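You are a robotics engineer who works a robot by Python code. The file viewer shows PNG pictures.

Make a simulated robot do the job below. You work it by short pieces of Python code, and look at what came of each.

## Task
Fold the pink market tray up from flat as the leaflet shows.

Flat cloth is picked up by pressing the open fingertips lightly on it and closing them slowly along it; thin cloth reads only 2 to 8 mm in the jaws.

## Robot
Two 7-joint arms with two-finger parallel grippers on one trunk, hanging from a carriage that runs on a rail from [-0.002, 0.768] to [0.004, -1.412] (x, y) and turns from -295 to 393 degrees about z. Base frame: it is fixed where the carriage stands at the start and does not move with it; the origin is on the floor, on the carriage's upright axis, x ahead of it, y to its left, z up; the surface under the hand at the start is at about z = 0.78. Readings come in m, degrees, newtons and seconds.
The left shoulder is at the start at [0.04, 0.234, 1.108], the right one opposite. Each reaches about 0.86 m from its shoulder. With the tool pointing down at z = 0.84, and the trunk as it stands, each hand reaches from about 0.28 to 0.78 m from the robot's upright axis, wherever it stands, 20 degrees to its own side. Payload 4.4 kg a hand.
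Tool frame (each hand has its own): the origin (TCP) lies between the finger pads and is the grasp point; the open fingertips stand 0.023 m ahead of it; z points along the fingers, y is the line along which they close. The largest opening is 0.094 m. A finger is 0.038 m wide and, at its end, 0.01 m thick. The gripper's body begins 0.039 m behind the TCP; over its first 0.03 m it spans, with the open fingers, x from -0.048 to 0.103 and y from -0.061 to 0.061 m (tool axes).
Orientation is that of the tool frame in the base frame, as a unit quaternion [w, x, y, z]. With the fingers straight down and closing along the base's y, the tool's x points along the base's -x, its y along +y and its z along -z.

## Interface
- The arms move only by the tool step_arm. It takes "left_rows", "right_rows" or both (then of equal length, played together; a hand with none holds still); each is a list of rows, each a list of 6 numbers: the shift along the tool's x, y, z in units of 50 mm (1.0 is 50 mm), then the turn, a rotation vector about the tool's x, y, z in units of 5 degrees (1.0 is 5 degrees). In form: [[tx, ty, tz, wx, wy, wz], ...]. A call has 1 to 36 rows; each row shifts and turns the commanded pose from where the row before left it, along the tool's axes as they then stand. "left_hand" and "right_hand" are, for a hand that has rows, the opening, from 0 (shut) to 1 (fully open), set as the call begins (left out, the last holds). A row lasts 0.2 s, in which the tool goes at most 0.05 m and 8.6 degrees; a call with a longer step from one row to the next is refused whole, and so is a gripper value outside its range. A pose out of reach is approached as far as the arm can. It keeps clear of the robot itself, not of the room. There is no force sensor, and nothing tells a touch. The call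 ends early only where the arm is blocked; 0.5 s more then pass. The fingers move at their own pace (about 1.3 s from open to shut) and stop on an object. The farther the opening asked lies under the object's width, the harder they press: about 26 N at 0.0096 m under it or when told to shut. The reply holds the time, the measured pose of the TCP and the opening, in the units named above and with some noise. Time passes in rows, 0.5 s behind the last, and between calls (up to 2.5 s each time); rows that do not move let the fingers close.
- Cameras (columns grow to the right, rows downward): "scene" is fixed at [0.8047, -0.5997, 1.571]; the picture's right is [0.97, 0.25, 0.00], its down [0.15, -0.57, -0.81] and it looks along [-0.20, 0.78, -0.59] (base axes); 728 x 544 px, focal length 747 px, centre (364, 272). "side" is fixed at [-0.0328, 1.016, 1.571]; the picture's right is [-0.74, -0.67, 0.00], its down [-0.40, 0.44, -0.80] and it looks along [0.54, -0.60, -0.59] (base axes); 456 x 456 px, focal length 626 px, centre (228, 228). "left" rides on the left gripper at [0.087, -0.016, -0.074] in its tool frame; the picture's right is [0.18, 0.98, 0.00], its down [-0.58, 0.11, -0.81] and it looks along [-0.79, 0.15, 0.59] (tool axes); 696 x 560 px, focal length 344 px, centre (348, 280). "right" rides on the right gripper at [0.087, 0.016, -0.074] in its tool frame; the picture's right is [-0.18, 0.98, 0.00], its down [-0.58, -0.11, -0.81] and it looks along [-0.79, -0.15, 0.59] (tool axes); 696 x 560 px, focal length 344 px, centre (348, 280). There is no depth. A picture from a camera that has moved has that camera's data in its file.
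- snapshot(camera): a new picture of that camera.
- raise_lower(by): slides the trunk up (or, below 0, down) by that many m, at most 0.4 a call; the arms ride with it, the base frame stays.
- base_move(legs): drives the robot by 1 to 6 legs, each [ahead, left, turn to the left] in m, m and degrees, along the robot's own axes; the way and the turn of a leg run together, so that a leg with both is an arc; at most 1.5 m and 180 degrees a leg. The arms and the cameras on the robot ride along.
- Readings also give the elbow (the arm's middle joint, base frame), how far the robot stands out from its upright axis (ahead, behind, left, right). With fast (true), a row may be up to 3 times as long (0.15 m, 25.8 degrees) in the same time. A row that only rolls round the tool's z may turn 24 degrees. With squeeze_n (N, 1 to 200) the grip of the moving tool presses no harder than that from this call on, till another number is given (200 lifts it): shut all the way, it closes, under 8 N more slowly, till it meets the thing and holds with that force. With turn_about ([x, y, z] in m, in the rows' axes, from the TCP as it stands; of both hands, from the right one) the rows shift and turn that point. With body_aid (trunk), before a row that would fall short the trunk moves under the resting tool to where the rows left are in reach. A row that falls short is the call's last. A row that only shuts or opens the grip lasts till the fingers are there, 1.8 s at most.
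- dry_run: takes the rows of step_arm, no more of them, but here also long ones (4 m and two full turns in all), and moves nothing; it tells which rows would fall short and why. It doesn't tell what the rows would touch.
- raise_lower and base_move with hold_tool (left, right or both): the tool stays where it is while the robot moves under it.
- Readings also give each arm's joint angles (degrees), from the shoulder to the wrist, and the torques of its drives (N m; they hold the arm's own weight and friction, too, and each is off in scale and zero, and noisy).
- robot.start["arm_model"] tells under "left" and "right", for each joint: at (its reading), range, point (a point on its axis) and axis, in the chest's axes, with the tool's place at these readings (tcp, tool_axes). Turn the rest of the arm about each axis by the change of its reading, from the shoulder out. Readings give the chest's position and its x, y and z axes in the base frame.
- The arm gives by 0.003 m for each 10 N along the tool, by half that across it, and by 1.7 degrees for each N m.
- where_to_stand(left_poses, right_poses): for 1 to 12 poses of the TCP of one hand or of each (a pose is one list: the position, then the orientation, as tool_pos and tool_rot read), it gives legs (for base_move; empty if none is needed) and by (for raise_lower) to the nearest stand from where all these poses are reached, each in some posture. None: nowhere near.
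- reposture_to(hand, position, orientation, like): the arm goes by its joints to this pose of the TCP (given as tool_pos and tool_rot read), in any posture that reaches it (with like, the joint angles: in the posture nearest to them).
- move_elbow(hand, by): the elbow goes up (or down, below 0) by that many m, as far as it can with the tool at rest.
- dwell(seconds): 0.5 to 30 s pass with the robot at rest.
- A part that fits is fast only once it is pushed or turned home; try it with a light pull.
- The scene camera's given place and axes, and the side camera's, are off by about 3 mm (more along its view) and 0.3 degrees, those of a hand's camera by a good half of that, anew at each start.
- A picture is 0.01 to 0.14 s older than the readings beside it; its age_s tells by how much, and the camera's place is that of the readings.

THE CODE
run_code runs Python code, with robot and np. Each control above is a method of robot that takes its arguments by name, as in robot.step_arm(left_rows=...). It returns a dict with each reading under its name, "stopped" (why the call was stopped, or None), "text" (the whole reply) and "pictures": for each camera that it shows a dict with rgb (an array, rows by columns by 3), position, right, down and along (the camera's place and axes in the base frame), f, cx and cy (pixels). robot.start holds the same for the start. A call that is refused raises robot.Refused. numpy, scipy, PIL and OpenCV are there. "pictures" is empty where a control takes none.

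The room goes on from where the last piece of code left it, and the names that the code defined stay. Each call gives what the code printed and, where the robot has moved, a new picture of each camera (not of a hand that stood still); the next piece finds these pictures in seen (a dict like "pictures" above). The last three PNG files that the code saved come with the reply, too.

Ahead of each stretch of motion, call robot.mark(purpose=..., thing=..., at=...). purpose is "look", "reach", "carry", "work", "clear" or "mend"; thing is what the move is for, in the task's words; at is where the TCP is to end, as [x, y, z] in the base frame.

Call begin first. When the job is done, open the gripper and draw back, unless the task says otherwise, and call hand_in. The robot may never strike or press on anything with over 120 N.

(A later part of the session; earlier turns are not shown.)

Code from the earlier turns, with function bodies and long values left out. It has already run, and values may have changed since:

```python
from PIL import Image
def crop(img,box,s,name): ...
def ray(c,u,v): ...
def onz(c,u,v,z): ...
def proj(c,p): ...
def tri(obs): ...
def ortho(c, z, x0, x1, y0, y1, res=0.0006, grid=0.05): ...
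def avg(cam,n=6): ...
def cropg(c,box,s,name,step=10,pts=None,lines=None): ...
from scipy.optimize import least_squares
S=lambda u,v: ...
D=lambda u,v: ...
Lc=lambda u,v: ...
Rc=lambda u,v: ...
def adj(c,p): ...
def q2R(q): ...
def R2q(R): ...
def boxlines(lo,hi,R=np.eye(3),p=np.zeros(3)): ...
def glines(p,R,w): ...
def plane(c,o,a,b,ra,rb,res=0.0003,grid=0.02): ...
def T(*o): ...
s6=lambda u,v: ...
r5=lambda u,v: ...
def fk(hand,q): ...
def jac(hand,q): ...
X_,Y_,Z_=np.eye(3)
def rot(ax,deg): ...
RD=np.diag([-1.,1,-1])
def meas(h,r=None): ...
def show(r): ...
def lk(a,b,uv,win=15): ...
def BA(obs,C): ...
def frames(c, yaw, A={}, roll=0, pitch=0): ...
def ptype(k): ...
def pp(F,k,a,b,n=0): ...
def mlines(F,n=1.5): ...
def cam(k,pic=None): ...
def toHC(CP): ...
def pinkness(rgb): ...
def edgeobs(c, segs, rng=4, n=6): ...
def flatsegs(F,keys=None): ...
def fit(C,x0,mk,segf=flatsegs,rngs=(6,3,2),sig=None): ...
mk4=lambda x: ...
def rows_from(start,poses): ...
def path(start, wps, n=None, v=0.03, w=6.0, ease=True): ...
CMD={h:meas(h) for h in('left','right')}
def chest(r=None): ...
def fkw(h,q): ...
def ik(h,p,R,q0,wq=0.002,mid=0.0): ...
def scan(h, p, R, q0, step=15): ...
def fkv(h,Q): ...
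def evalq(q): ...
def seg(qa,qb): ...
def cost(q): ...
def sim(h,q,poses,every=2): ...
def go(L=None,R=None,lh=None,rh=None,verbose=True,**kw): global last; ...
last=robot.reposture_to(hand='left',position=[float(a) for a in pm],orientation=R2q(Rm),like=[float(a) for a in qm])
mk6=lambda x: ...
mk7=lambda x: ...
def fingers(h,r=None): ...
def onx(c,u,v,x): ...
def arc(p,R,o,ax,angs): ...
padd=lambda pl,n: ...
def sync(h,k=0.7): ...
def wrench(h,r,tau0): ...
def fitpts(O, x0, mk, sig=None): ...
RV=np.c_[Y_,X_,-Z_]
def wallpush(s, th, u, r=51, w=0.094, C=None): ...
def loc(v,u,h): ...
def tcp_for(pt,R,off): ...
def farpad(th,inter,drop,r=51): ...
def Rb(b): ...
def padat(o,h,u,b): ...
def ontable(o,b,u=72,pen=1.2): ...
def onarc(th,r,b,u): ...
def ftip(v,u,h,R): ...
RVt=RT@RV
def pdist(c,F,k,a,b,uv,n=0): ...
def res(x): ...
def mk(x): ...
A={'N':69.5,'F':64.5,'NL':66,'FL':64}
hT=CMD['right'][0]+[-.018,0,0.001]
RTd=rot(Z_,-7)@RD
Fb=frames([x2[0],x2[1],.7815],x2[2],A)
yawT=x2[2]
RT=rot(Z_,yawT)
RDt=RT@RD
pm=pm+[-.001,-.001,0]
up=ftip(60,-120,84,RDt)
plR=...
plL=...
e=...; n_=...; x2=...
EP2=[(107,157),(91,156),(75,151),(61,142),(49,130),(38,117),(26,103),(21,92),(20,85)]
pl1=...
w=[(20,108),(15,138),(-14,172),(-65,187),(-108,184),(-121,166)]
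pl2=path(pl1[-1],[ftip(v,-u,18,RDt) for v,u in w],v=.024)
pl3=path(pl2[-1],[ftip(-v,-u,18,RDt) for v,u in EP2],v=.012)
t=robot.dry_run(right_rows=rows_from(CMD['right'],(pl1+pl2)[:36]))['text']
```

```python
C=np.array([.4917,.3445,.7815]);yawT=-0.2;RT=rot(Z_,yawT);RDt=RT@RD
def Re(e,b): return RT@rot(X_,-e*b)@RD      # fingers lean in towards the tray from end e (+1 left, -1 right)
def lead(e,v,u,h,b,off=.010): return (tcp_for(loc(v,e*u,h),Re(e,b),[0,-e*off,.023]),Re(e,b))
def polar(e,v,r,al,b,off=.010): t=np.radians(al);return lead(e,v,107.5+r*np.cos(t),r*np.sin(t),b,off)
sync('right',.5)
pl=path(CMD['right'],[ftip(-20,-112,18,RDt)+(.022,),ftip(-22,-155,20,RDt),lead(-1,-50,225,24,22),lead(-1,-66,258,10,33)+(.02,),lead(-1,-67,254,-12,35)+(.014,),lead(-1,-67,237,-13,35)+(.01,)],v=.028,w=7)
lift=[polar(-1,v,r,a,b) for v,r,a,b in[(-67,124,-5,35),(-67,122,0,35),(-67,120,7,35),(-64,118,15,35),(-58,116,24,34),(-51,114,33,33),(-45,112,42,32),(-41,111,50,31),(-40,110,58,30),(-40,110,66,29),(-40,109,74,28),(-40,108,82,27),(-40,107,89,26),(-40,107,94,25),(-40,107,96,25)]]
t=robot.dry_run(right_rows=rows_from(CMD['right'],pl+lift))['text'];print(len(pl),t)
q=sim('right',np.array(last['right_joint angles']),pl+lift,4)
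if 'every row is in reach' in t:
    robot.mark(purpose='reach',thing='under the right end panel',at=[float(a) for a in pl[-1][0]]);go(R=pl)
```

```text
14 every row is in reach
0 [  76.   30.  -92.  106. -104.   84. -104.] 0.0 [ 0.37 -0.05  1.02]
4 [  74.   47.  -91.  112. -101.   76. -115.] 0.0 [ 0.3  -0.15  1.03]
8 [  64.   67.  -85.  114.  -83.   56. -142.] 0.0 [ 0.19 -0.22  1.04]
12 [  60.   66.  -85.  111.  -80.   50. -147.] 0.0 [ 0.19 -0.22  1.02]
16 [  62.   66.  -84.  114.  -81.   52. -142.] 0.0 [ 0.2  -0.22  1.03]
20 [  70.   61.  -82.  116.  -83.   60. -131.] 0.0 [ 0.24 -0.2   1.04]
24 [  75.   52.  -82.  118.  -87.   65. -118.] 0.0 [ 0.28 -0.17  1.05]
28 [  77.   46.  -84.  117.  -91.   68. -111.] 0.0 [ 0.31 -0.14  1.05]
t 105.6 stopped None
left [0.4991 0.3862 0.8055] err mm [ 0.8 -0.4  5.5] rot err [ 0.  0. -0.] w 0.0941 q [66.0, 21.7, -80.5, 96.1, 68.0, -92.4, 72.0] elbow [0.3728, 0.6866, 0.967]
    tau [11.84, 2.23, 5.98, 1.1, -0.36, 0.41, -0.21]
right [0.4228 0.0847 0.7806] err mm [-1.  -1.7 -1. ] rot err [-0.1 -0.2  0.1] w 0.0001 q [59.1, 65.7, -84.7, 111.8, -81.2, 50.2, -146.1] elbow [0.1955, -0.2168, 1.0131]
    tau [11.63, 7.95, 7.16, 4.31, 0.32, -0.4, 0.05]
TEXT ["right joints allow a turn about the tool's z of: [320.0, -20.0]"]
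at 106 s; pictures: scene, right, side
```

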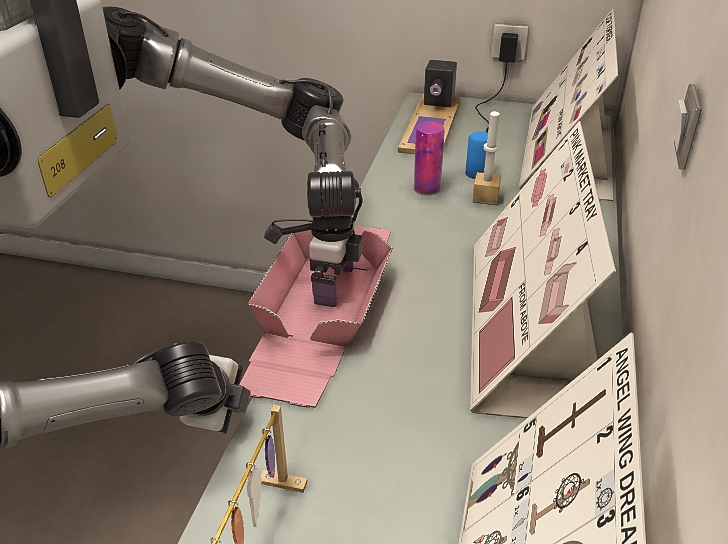

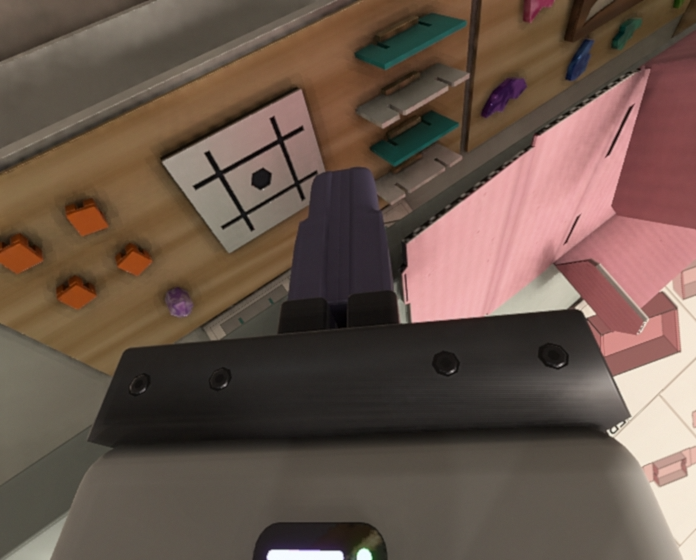

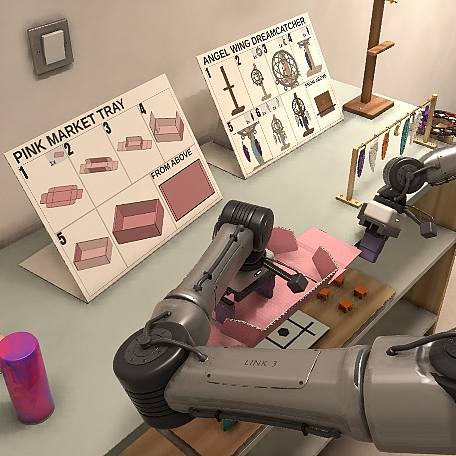

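```python
cR=cam('right');pc=onz(cR,407,240,.783);print('corner seen',pc,'model',loc(-61,-238.5,1.5))
p,R=meas('right');print('finger lead corner',p+R@[-.019,.010,.023])
sync('right',.5)
robot.mark(purpose='work',thing='fold the right end wall up',at=[float(a) for a in lift[-1][0]])
go(R=lift[:9])
```

```text
corner seen [0.4328 0.1099 0.783 ] model [0.4299 0.1062 0.783 ]
finger lead corner [0.4419 0.106  0.7675]
t 107.8 stopped None
left [0.5007 0.3873 0.8053] err mm [2.4 0.7 5.3] rot err [-0.1  0.   0.7] w 0.094 q [65.8, 21.7, -80.5, 95.8, 67.8, -92.2, 72.4] elbow [0.3728, 0.6866, 0.967]
    tau [10.05, 1.05, 5.1, 2.41, 0.03, 0.46, -0.38]
right [0.4524 0.1581 0.8919] err mm [ 1.3 -0.6  2.2] rot err [-0.2  0.1 -0. ] w 0.0001 q [72.9, 56.9, -81.8, 117.2, -84.7, 63.4, -124.4] elbow [0.257, -0.186, 1.0447]
    tau [14.63, 3.57, 7.54, 3.39, 0.28, -0.51, 0.05]
TEXT ["right joints allow a turn about the tool's z of: [300.0, -40.0]"]
at 108 s; pictures: scene, right, side
```

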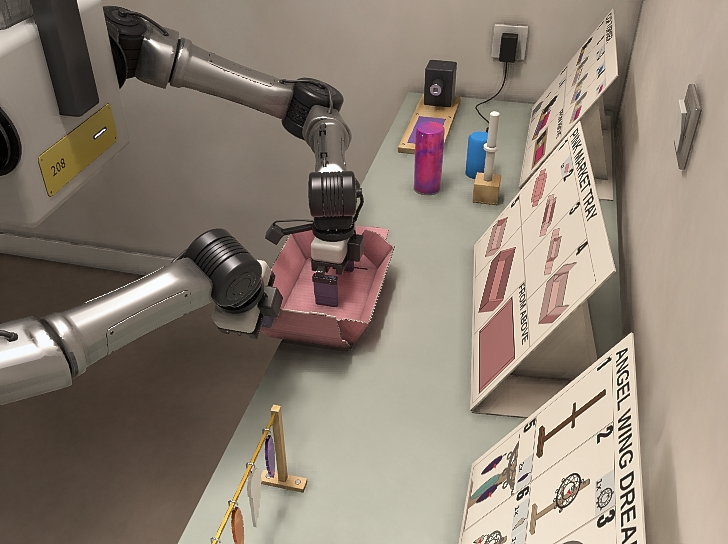

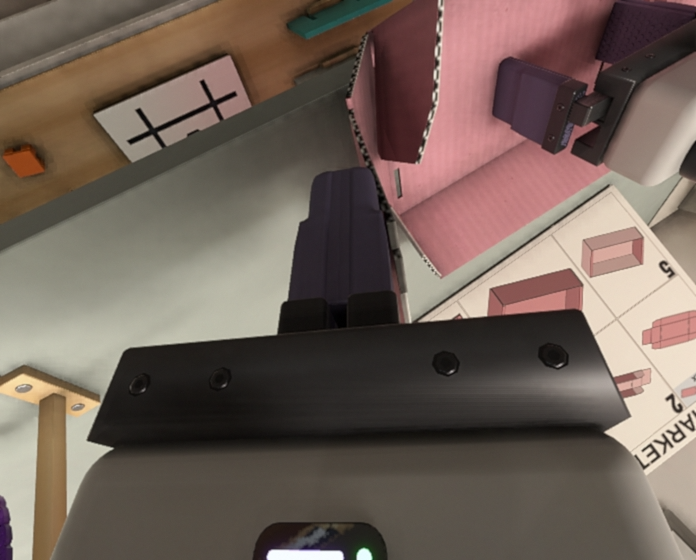

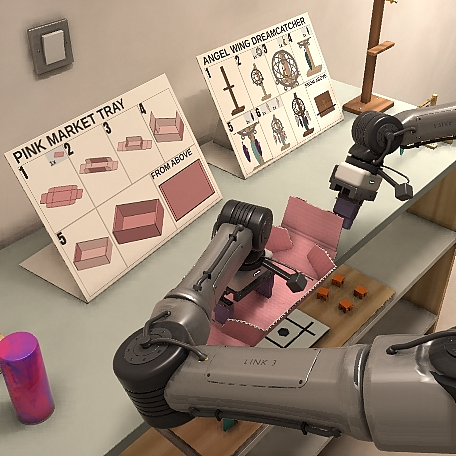

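```python
cropg(cam('scene'),(235,215,415,365),7,'a.png')
cropg(cam('side'),(215,180,365,345),7,'b.png')
cropg(cam('right'),(320,0,660,330),3,'c.png',20)
```

```text
at 108 s; pictures: a.png, b.png, c.png
```

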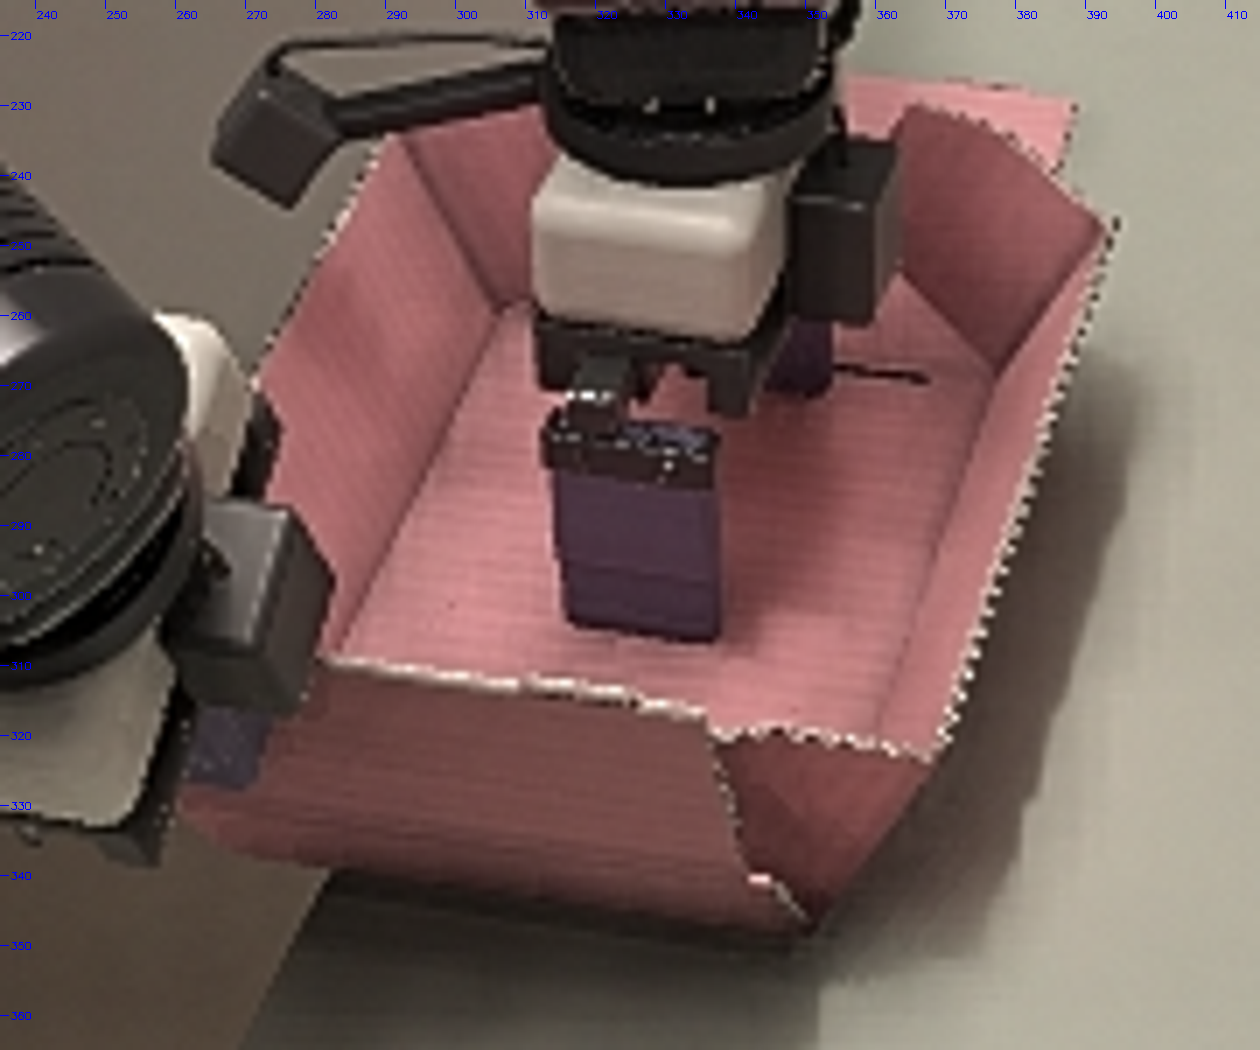

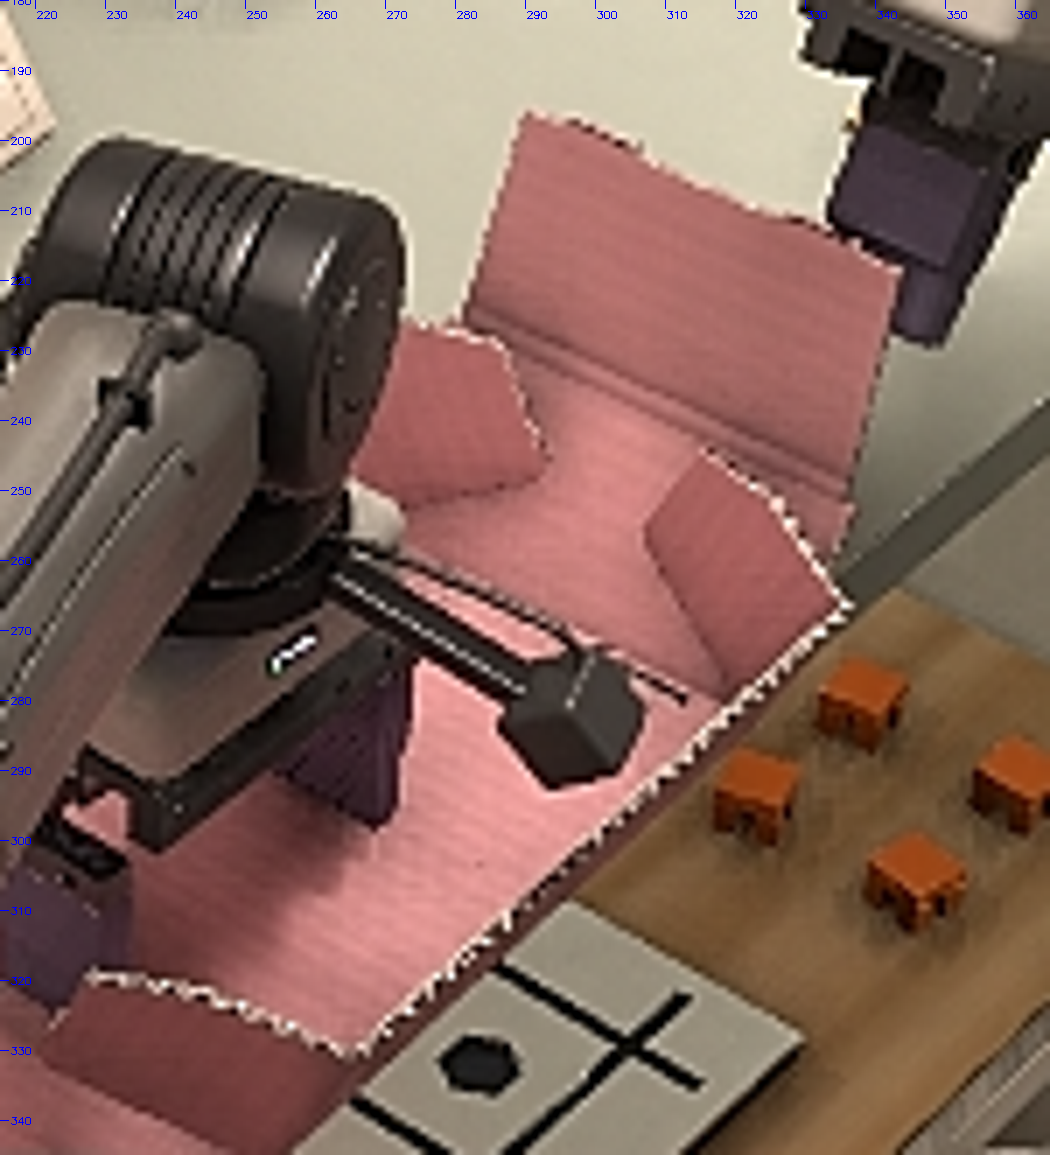

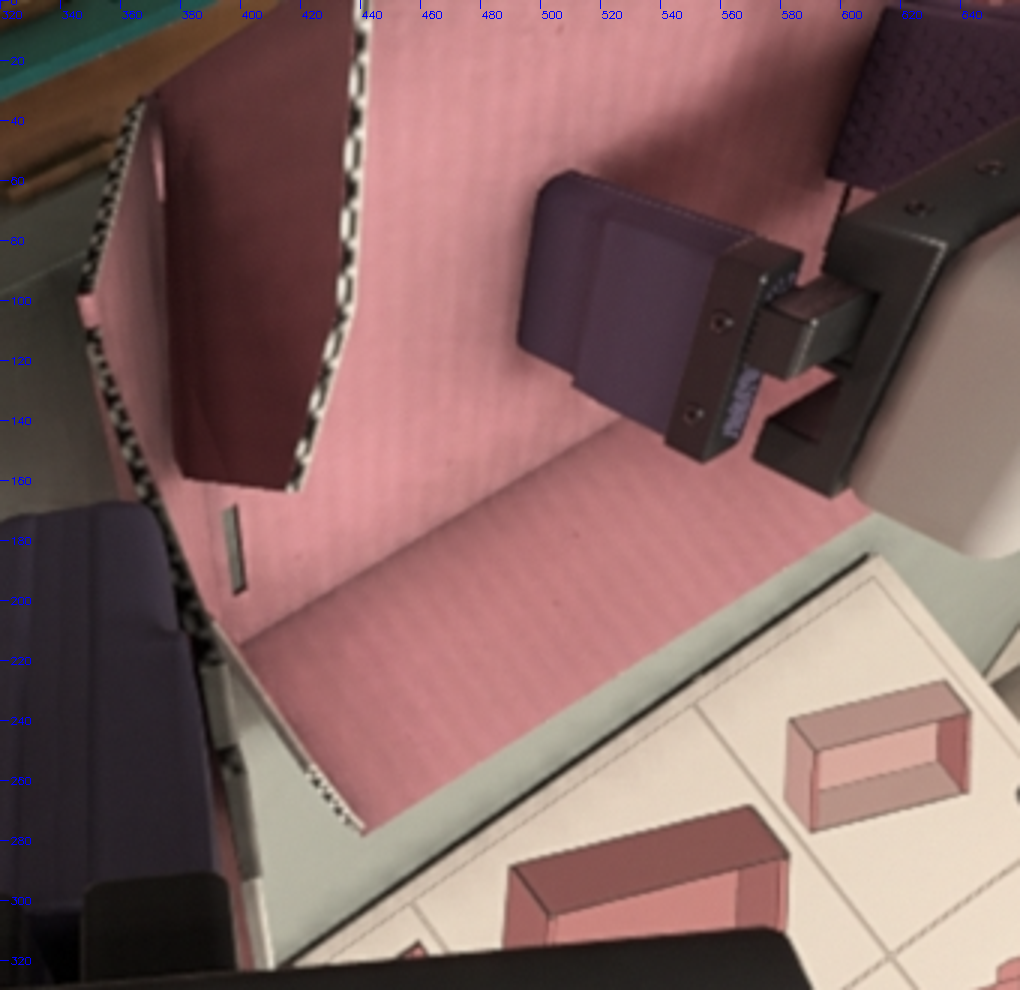

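```python
ANG=['N','F','NL','FL','NR','FR','L','bL','iL','R','bR','iR']
STATE=dict(x=.495,y=.3445,yaw=3,N=69.5,F=64.5,NL=66,FL=64,NR=66,FR=64,L=0,bL=0,iL=0,R=40,bR=18,iR=18,z=.7815,roll=0,pitch=0)
def mkS(S_): return frames([S_['x'],S_['y'],S_['z']],S_['yaw'],{k:S_[k] for k in ANG},roll=S_['roll'],pitch=S_['pitch'])
def fitS(O,free,S0=None,pairs=True):
    S0=dict(S0 or STATE);cs=list({id(o[0]):o[0] for o in O}.values())
    def res(x):
        S_=dict(S0);S_.update(zip(free,x));F=mkS(S_);off=x[len(free):].reshape(-1,3);r=[]
        for c,u,v,k,a,b,n in O:
            i=[id(d) for d in cs].index(id(c));P_=pp(F,k,a,b,n)+off[i];dist=np.linalg.norm(P_-c['position'])
            r+=list((proj(c,P_)-[u,v])/max(.6,.0007*c['f']/dist))
        r+=list(off.ravel()/.0012)
        for e in 'LR':
            if 'b'+e in free and 'i'+e in free: r.append((S_['b'+e]-S_['i'+e])/15)
        r+=[(S_[k]-S0[k])/60 for k in free if k in ANG]
        return np.array(r)
    s=least_squares(res,np.r_[[S0[k] for k in free],np.zeros(3*len(cs))],x_scale='jac',loss='soft_l1');S0.update(zip(free,s.x))
    print({k:round(float(S0[k]),4 if k in 'xyz' else 1) for k in free});print('res',np.round(np.linalg.norm(s.fun[:2*len(O)].reshape(-1,2),axis=1),1))
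    return S0
def cropper(c,box,s): return lambda u,v,*a:(c,box[0]+u/s,box[1]+v/s)+a
a_=cropper(cam('scene'),(235,215),7);b_=cropper(cam('side'),(215,180),7);c_=cropper(cam('right'),(320,0),3)
O=[a_(1078,103,'iL',61,61,1.5),a_(1113,225,'F',62,104.5,0),a_(935,757,'F',62,-104.5,0),a_(706,712,'iR',61,61,0),a_(768,880,'R',64,67.5,0),a_(810,930,'B',68,-107.5,0),a_(928,378,'B',49,101,1.5),a_(995,375,'B',65.5,103,1.5),a_(503,303,'B',-65.5,103,1.5),
 b_(527,113,'iR',61,61,0),b_(902,270,'iR',61,-61,0),b_(851,505,'R',64,-67.5,0),b_(850,607,'N',62,-104.5,0),b_(355,1052,'N',62,104.5,0),b_(707,453,'NR',62.5,44.5,0),b_(646,535,'NR',62.5,6,0),b_(500,343,'FR',62.5,44.5,0),b_(546,462,'FR',62.5,6,0),b_(688,703,'B',-49,-101,1.5),b_(90,976,'NL',62.5,44.5,0),
 c_(293,488,'NR',62.5,44.5,0),c_(362,828,'F',62,-104.5,0),c_(88,297,'R',64,-67.5,0),c_(230,507,'B',22,-101,1.5),c_(239,593,'B',49,-101,1.5),c_(207,620,'iR',61,-61,0)]
STATE=fitS(O,['x','y','yaw','N','F','NL','NR','FR','R','bR','iR','pitch'])
cropg(cam('side'),(215,180,365,345),6,'b.png',lines=mlines(mkS(STATE),0))
```

```text
{'x': 0.4976, 'y': 0.3471, 'yaw': 1.8, 'N': 66.0, 'F': 62.3, 'NL': 65.8, 'NR': 69.9, 'FR': 66.2, 'R': 51.3, 'bR': 8.7, 'iR': 11.5, 'pitch': 0.2}
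res [1.4 1.1 1.5 0.6 0.5 1.1 0.3 1.8 3.8 1.1 0.6 1.3 0.3 0.9 1.3 1.4 0.6 0.9 0.7 0.5 0.9 1.1 0.5 0.  0.8 4.5]
at 108 s; pictures: b.png
```

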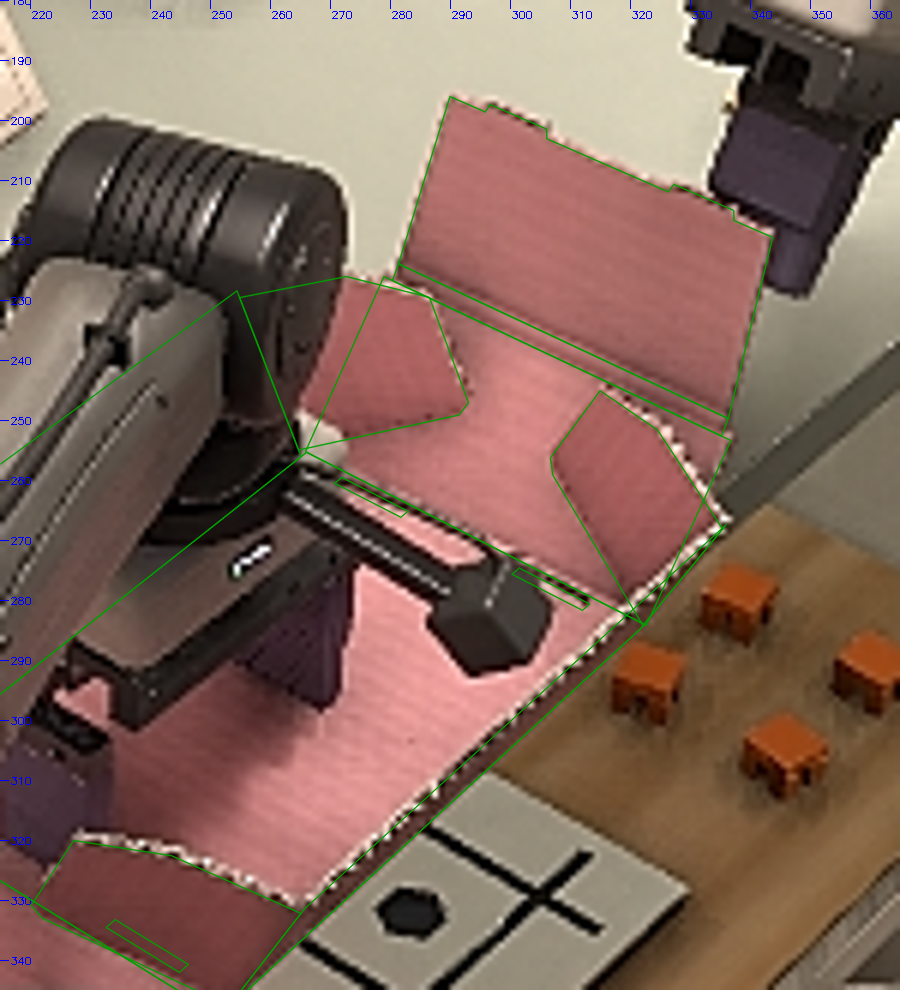

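```python
def setframe(S_):
    global C,yawT,RT,RDt,RVt
    C=np.array([S_['x'],S_['y'],.7815]);yawT=S_['yaw'];RT=rot(Z_,yawT);RDt=RT@RD;RVt=RT@RV
def toloc(p): return RT.T@(np.array(p)-C)*1000
setframe(STATE)
p,R=CMD['right'];print(toloc(p+R@[0,.010,.023]))
lift2=[polar(-1,-50,r,a,b) for r,a,b in[(111,63,29.5),(110,70,29),(109,77,28),(108,84,27),(107,90,26),(106,95,25),(106,97,25)]]
go(R=lift2)
```

```text
[ -51.7378 -166.6811   93.2853]
t 109.5 stopped None
left [0.5007 0.3873 0.8053] err mm [2.4 0.7 5.3] rot err [-0.1  0.   0.7] w 0.094 q [65.9, 21.7, -80.5, 95.9, 67.9, -92.3, 72.4] elbow [0.3728, 0.6866, 0.967]
    tau [10.56, 1.32, 5.06, 2.2, 0.06, 0.45, -0.38]
right [0.4527 0.2306 0.9047] err mm [ 1.5 -1.6  1.4] rot err [ 0.3 -0.  -0.1] w 0.0001 q [77.9, 45.4, -84.7, 116.9, -89.5, 67.5, -112.8] elbow [0.3194, -0.1371, 1.051]
    tau [17.11, 1.66, 7.96, 3.56, 0.35, -0.6, 0.04]
TEXT ["right joints allow a turn about the tool's z of: [280.0, -60.0]"]
at 110 s; pictures: scene, right, side
```

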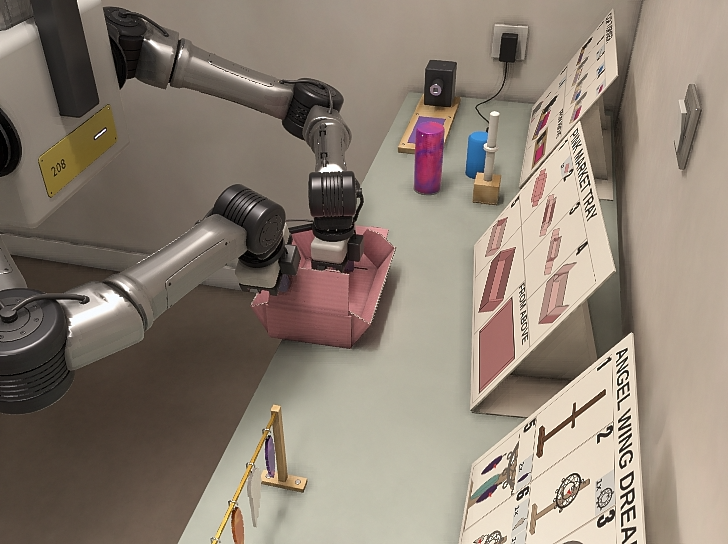

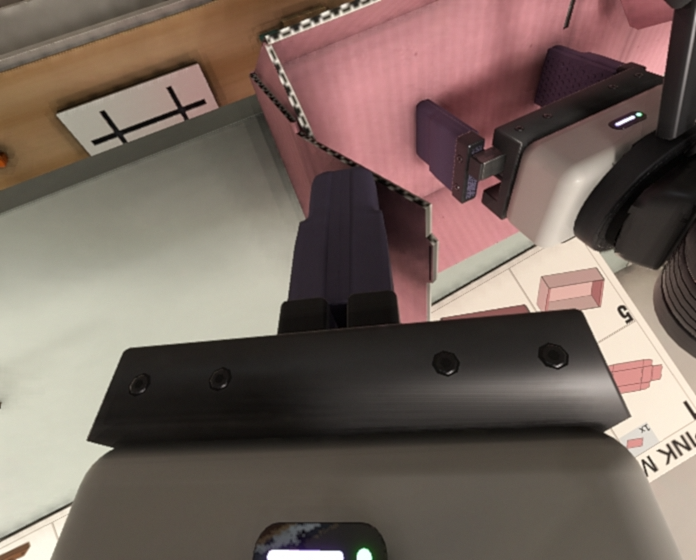

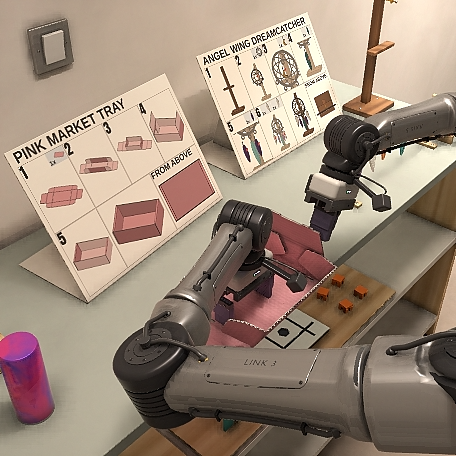

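```python
cropg(cam('scene'),(235,215,415,365),7,'a.png')
cropg(cam('side'),(215,180,365,345),7,'b.png')
cropg(cam('right'),(220,0,560,330),3,'c.png',20)
```

```text
at 110 s; pictures: a.png, b.png, c.png
```

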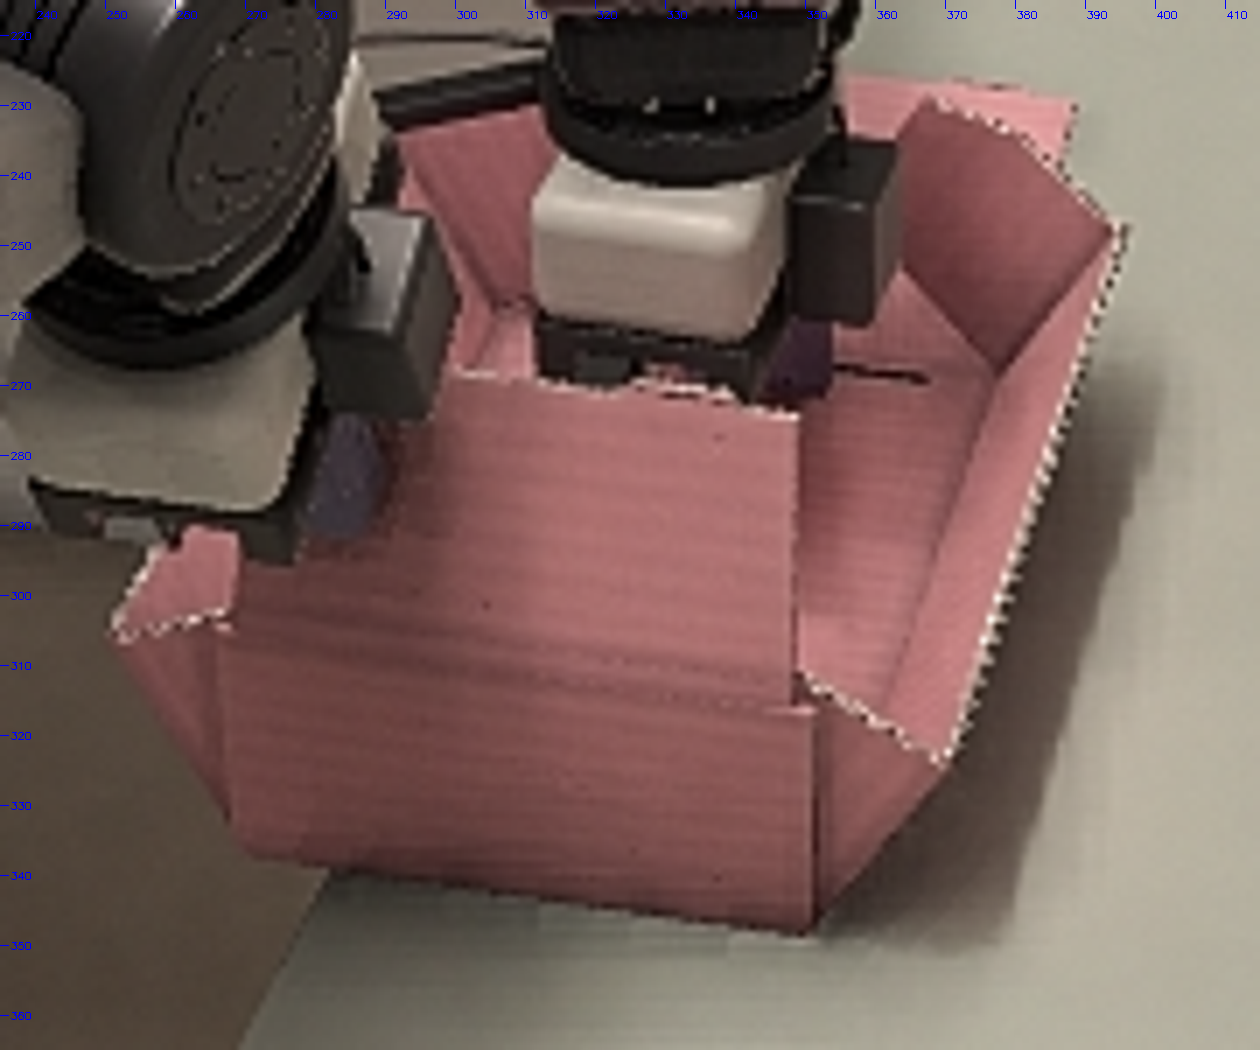

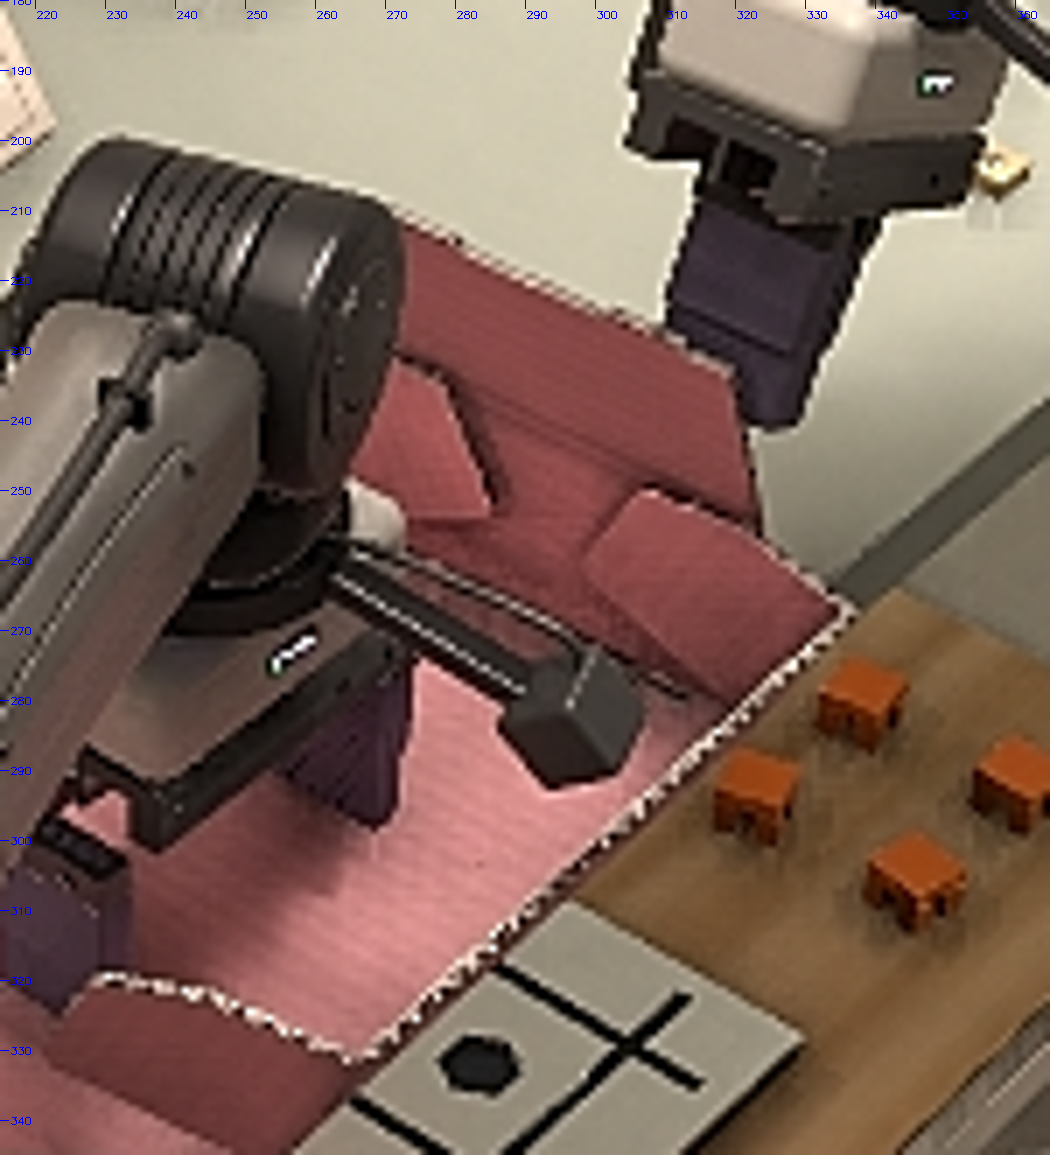

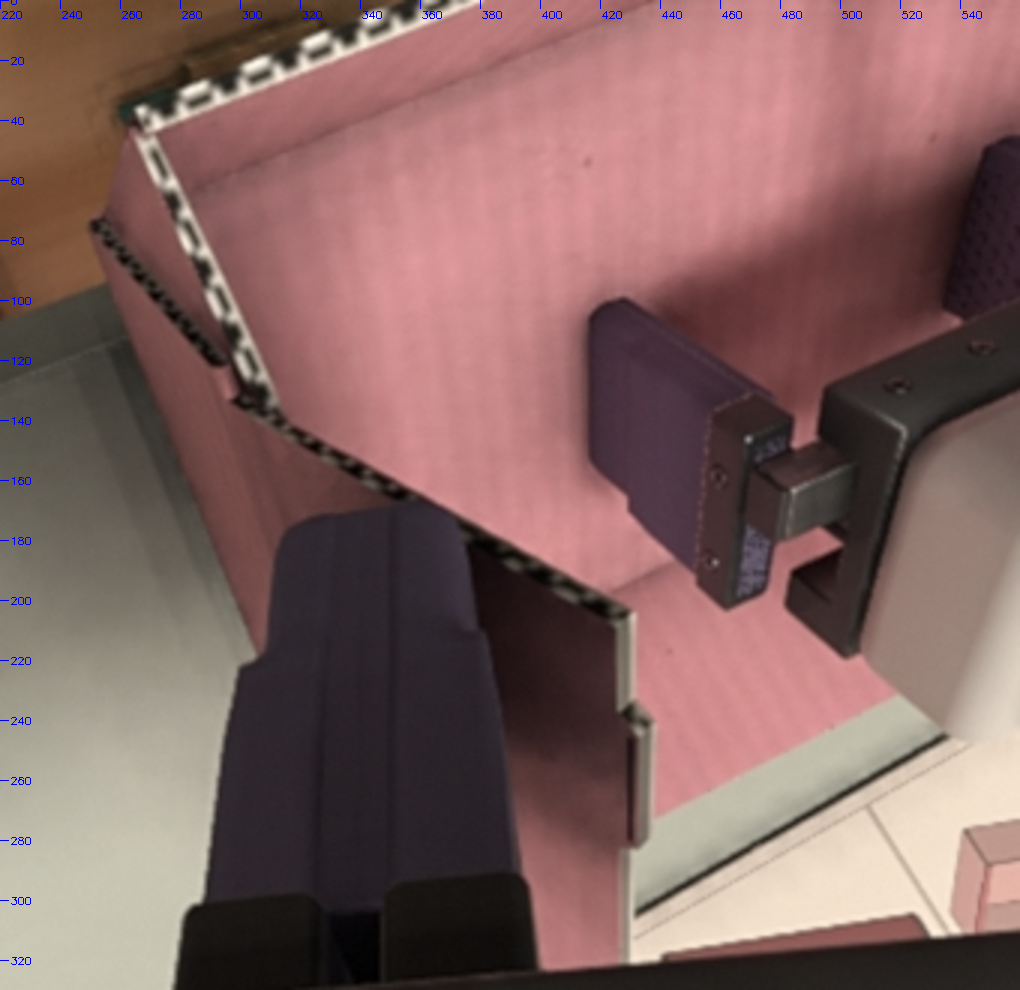

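```python
a_=cropper(cam('scene'),(235,215),7);b_=cropper(cam('side'),(215,180),7);c_=cropper(cam('right'),(220,0),3)
O=[a_(1078,103,'iL',61,61,1.5),a_(1123,228,'F',62,104.5,0),a_(945,760,'F',62,-104.5,0),a_(798,415,'iR',61,61,0),a_(813,709,'R',64,67.5,0),a_(219,626,'R',64,-67.5,0),a_(115,632,'N',62,-104.5,0),a_(810,934,'B',67.5,-107.5,-1),a_(928,378,'B',49,101,1.5),a_(995,375,'B',65.5,103,1.5),a_(503,303,'B',-65.5,103,1.5),
 b_(733,375,'iR',61,-61,0),b_(853,610,'N',62,-104.5,0),b_(357,1058,'N',62,104.5,0),b_(645,490,'NR',62.5,44.5,1.5),b_(584,567,'NR',62.5,6,1.5),b_(440,378,'FR',62.5,44.5,1.5),b_(492,505,'FR',62.5,6,1.5),b_(688,703,'B',-49,-101,1.5),
 c_(137,118,'N',62,-104.5,0),c_(222,363,'R',64,-67.5,0),c_(625,613,'iR',61,-61,0),c_(100,224,'R',0,-67.5,0)]
STATE.update(R=88,bR=15,iR=15,NR=88,FR=88)
STATE=fitS(O,['x','y','yaw','N','F','NR','FR','R','bR','iR'])
```

```text
{'x': 0.4976, 'y': 0.3461, 'yaw': 1.7, 'N': 64.2, 'F': 59.5, 'NR': 93.4, 'FR': 93.2, 'R': 91.1, 'bR': 8.8, 'iR': 8.3}
res [1.2 1.  1.2 0.2 0.9 0.6 1.2 0.4 0.5 1.9 3.8 0.7 0.6 1.3 0.8 0.9 1.1 0.6 0.6 1.7 1.3 0.8 2.4]
at 110 s; pictures: none, as the robot has not moved
```

```python
setframe(STATE);sync('right',.3)
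rel=[polar(-1,-50,r,a,b) for r,a,b in[(107,93,25),(108,84,26),(109,73,27),(111,62,27),(117,52,26),(130,45,24),(144,44,21)]]
rel+=path(rel[-1],[lead(-1,-40,208,124,14)],v=.02,ease=False)
robot.mark(purpose='clear',thing='right end wall',at=[float(a) for a in rel[-1][0]])
go(R=rel)
```

```text
t 111.8 stopped None
left [0.5007 0.3873 0.8053] err mm [2.4 0.7 5.3] rot err [-0.1 -0.1  0.6] w 0.094 q [66.1, 21.7, -80.4, 96.0, 68.0, -92.5, 72.4] elbow [0.3705, 0.6853, 0.9648]
    tau [10.58, 1.34, 4.95, 1.9, 0.12, 0.45, -0.41]
right [0.4651 0.1212 0.9249] err mm [ 0.8 -0.5 -0.5] rot err [ 0.2  0.  -0.1] w 0.0001 q [82.9, 55.8, -85.0, 115.5, -86.2, 79.0, -123.2] elbow [0.2711, -0.1892, 1.0797]
    tau [15.08, 1.96, 7.99, 2.37, 0.16, -0.28, 0.04]
TEXT ["right joints allow a turn about the tool's z of: [290.0, -50.0]"]
at 112 s; pictures: scene, right, side
```

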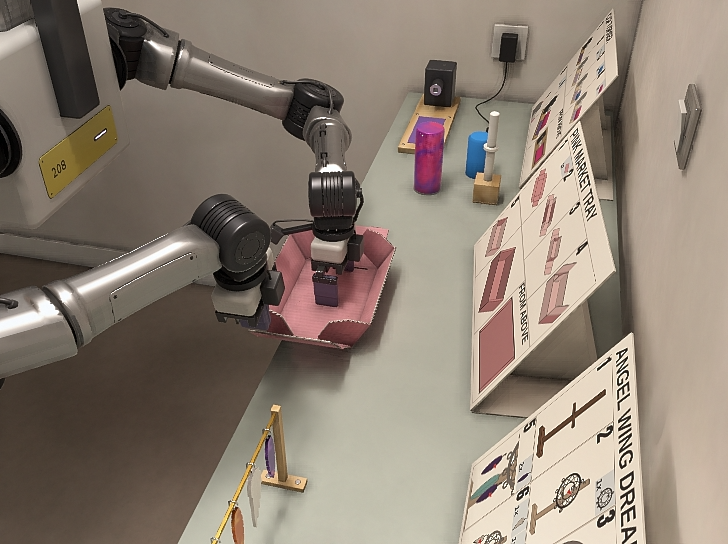

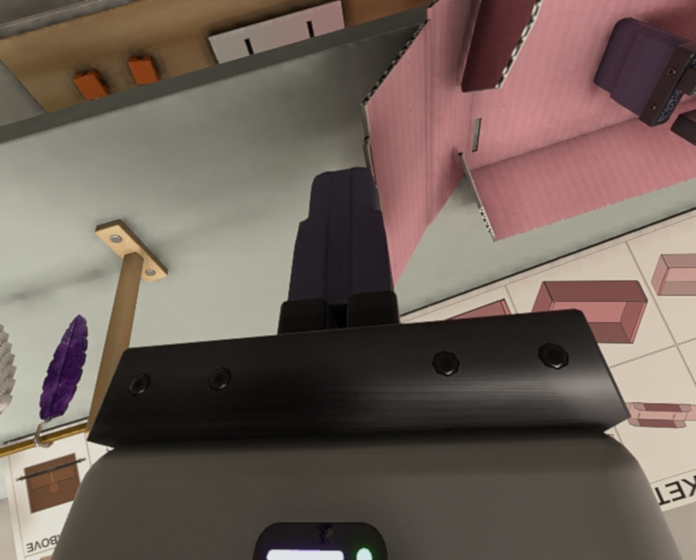

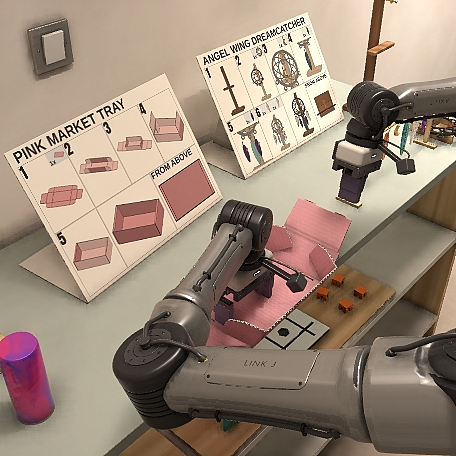

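```python
WL=.057;offL=WL/2+.010
pm,Rm=meas('left');pm=pm+[-.001,0,0]
plL=[(pm+[0,0,-.002],CMD['left'][1])]+path((pm,CMD['left'][1]),[(pm+[0,.001,.035],RDt,.018),(pm+[-.004,.012,.080],RDt,.025),lead(1,-30,130,96,12,offL),lead(1,-62,235,62,30,offL),lead(1,-68,258,14,35,offL)+(.022,),lead(1,-68,254,-12,35,offL)+(.014,),lead(1,-68,237,-13,35,offL)+(.01,)],v=.032,w=7)
plR=[CMD['right']]*2+path(CMD['right'],[ftip(-15,-130,124,RDt),ftip(5,-50,105,RDt)+(.025,),ftip(6,-37,66,RDt)+(.02,),ftip(6,-36,8,RDt)+(.018,),ftip(6,-36,-7,RDt)+(.007,)],v=.03)
liftL=[polar(1,v,r,a,b,offL) for v,r,a,b in[(-68,124,-5,35),(-68,123,0,35),(-68,121,7,35),(-68,119,15,35),(-68,116,24,34),(-66,114,33,33),(-60,112,42,32),(-52,111,50,31),(-44,110,58,30),(-36,110,66,29),(-29,109,74,28),(-24,108,82,26),(-22,107,89,25),(-22,107,94,24),(-22,106,97,24)]]
n=max(len(plL),len(plR));print(len(plL),len(plR))
t=robot.dry_run(left_rows=rows_from(CMD['left'],(padd(plL,n)+liftL)[:36]),right_rows=rows_from(CMD['right'],padd(plR,min(36,n+len(liftL)))))['text'];print(t)
q=sim('left',np.array(last['left_joint angles']),plL+liftL,4)
print([np.round(toloc(a[0])[1]) for a in plL[:12]],[np.round(toloc(a[0])[1]) for a in plR[:12]])
if 'every row is in reach' in t:
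    robot.mark(purpose='reach',thing='under the left end panel; floor of the tray for the holding hand',at=[float(a) for a in plL[-1][0]])
    go(L=plL,R=plR,lh=WL/.094,rh=1.0)
```

```text
21 18
every row is in reach
0 [ 66.  22. -81.  96.  68. -92.  72.] 0.0 [0.37 0.69 0.96]
4 [ 72.  23. -78. 100.  74. -97.  76.] 0.0 [0.38 0.7  1.  ]
8 [ 69.  42. -72. 114.  80. -90.  70.] 0.0 [0.32 0.81 1.01]
12 [ 56.  66. -66. 118.  92. -69.  48.] 0.0 [0.19 0.91 1.02]
16 [ 45.  70. -67. 111. 100. -55.  29.] 0.0 [0.16 0.92 1.  ]
20 [ 44.  67. -69. 110.  96. -54.  32.] 0.0 [0.17 0.91 0.99]
24 [ 48.  68. -67. 115.  96. -57.  38.] 0.0 [0.18 0.91 1.  ]
28 [ 56.  62. -66. 118.  92. -67.  52.] 0.0 [0.22 0.9  1.  ]
32 [ 64.  51. -68. 115.  88. -75.  61.] 0.0 [0.28 0.85 1.  ]
35 [ 66.  46. -70. 114.  85. -76.  66.] 0.0 [0.3  0.83 1.  ]
[np.float64(41.0), np.float64(41.0), np.float64(42.0), np.float64(42.0), np.float64(47.0), np.float64(56.0), np.float64(78.0), np.float64(112.0), np.float64(148.0), np.float64(179.0), np.float64(210.0), np.float64(241.0)] [np.float64(-223.0), np.float64(-223.0), np.float64(-211.0), np.float64(-186.0), np.float64(-158.0), np.float64(-132.0), np.float64(-105.0), np.float64(-79.0), np.float64(-58.0), np.float64(-46.0), np.float64(-39.0), np.float64(-37.0)]
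t 117.0 stopped None
left [0.4183 0.6254 0.7652] err mm [-2.8 -0.3 -0.1] rot err [-0.1 -0.2  0. ] w 0.0571 q [39.0, 66.1, -62.8, 110.3, 94.9, -55.5, 31.7] elbow [0.1669, 0.9108, 0.9803]
    tau [10.43, 11.29, 10.56, 4.48, 0.49, 0.38, -0.13]
right [0.5043 0.3103 0.8045] err mm [-0.3  0.   7. ] rot err [-0.1 -0.1  0.1] w 0.0935 q [77.9, 20.1, -96.4, 93.6, -102.1, 80.4, -106.8] elbow [0.3905, 0.0123, 1.0295]
    tau [12.53, 2.67, 2.36, 0.16, -1.09, -0.55, 0.0]
TEXT ["left joints allow a turn about the tool's z of: [200.0, -140.0]", "right joints allow a turn about the tool's z of: [300.0, -60.0]"]
at 117 s; pictures: scene, right, left, side
```

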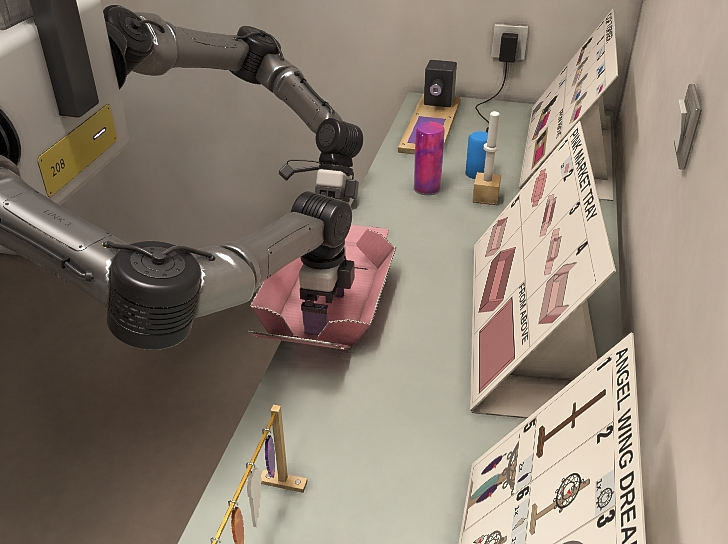

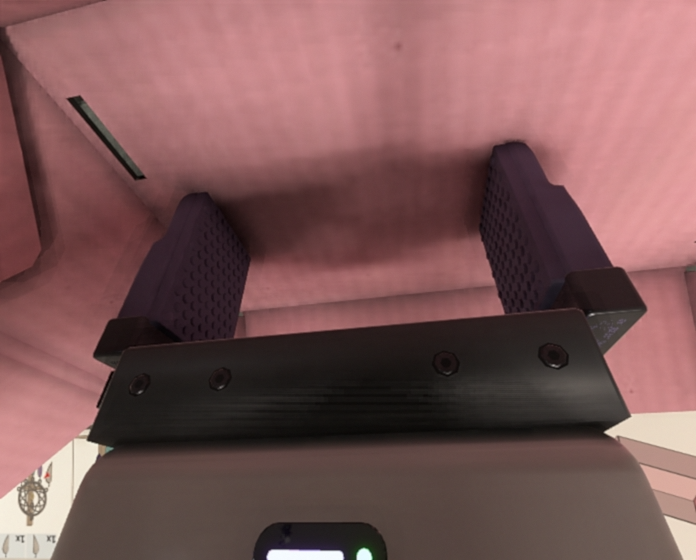

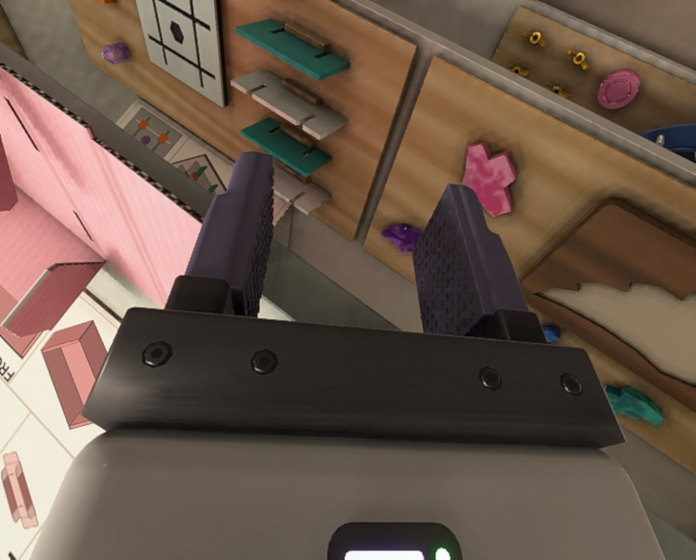

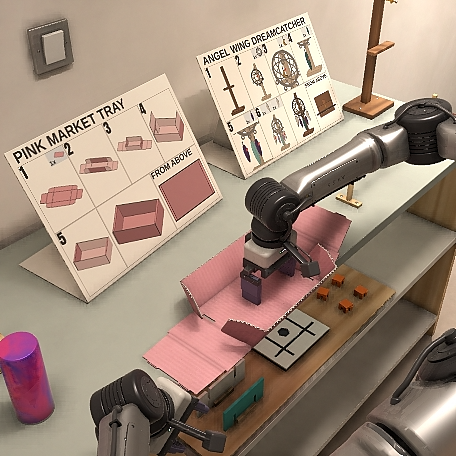

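```python
STATE.update(R=44,bR=2,iR=2,NR=66,FR=64)
x2,n_,e=fit([cam('scene'),cam('side')],[STATE['x'],STATE['y'],STATE['yaw']],lambda x:frames([x[0],x[1],.7815],x[2],A),lambda F:flatsegs(F,['iL']),rngs=(4,3,2),sig=[.003,.003,.5]);print(x2,n_,e)
sync('left',.8)
p,R=meas('left');print('finger lead corner, local',toloc(p+R@[-.019,-offL,.023]))
robot.mark(purpose='work',thing='fold the left end wall up',at=[float(a) for a in liftL[-1][0]])
go(L=liftL)
```

```text
[0.4975 0.3451 1.7439] [6, 11] 0.1370696709599224
finger lead corner, local [-51.8361 236.8393 -12.9542]
t 120.4 stopped None
left [0.4736 0.4853 0.8933] err mm [2.2 0.8 1.2] rot err [-0.1  0.3  0.3] w 0.0569 q [62.3, 45.2, -65.4, 113.5, 84.2, -79.4, 65.0] elbow [0.2948, 0.8237, 0.9857]
    tau [14.16, 3.02, 10.21, 4.37, 0.38, 0.49, -0.1]
right [0.5069 0.3102 0.8047] err mm [ 2.3 -0.1  7.2] rot err [ 0.   0.  -0.5] w 0.0934 q [78.0, 20.1, -96.3, 93.5, -102.1, 80.4, -106.3] elbow [0.3912, 0.0075, 1.0272]
    tau [12.19, 0.92, 2.26, 1.8, -0.48, -0.35, -0.22]
TEXT ["left joints allow a turn about the tool's z of: [230.0, -110.0]"]
at 120 s; pictures: scene, left, side
```

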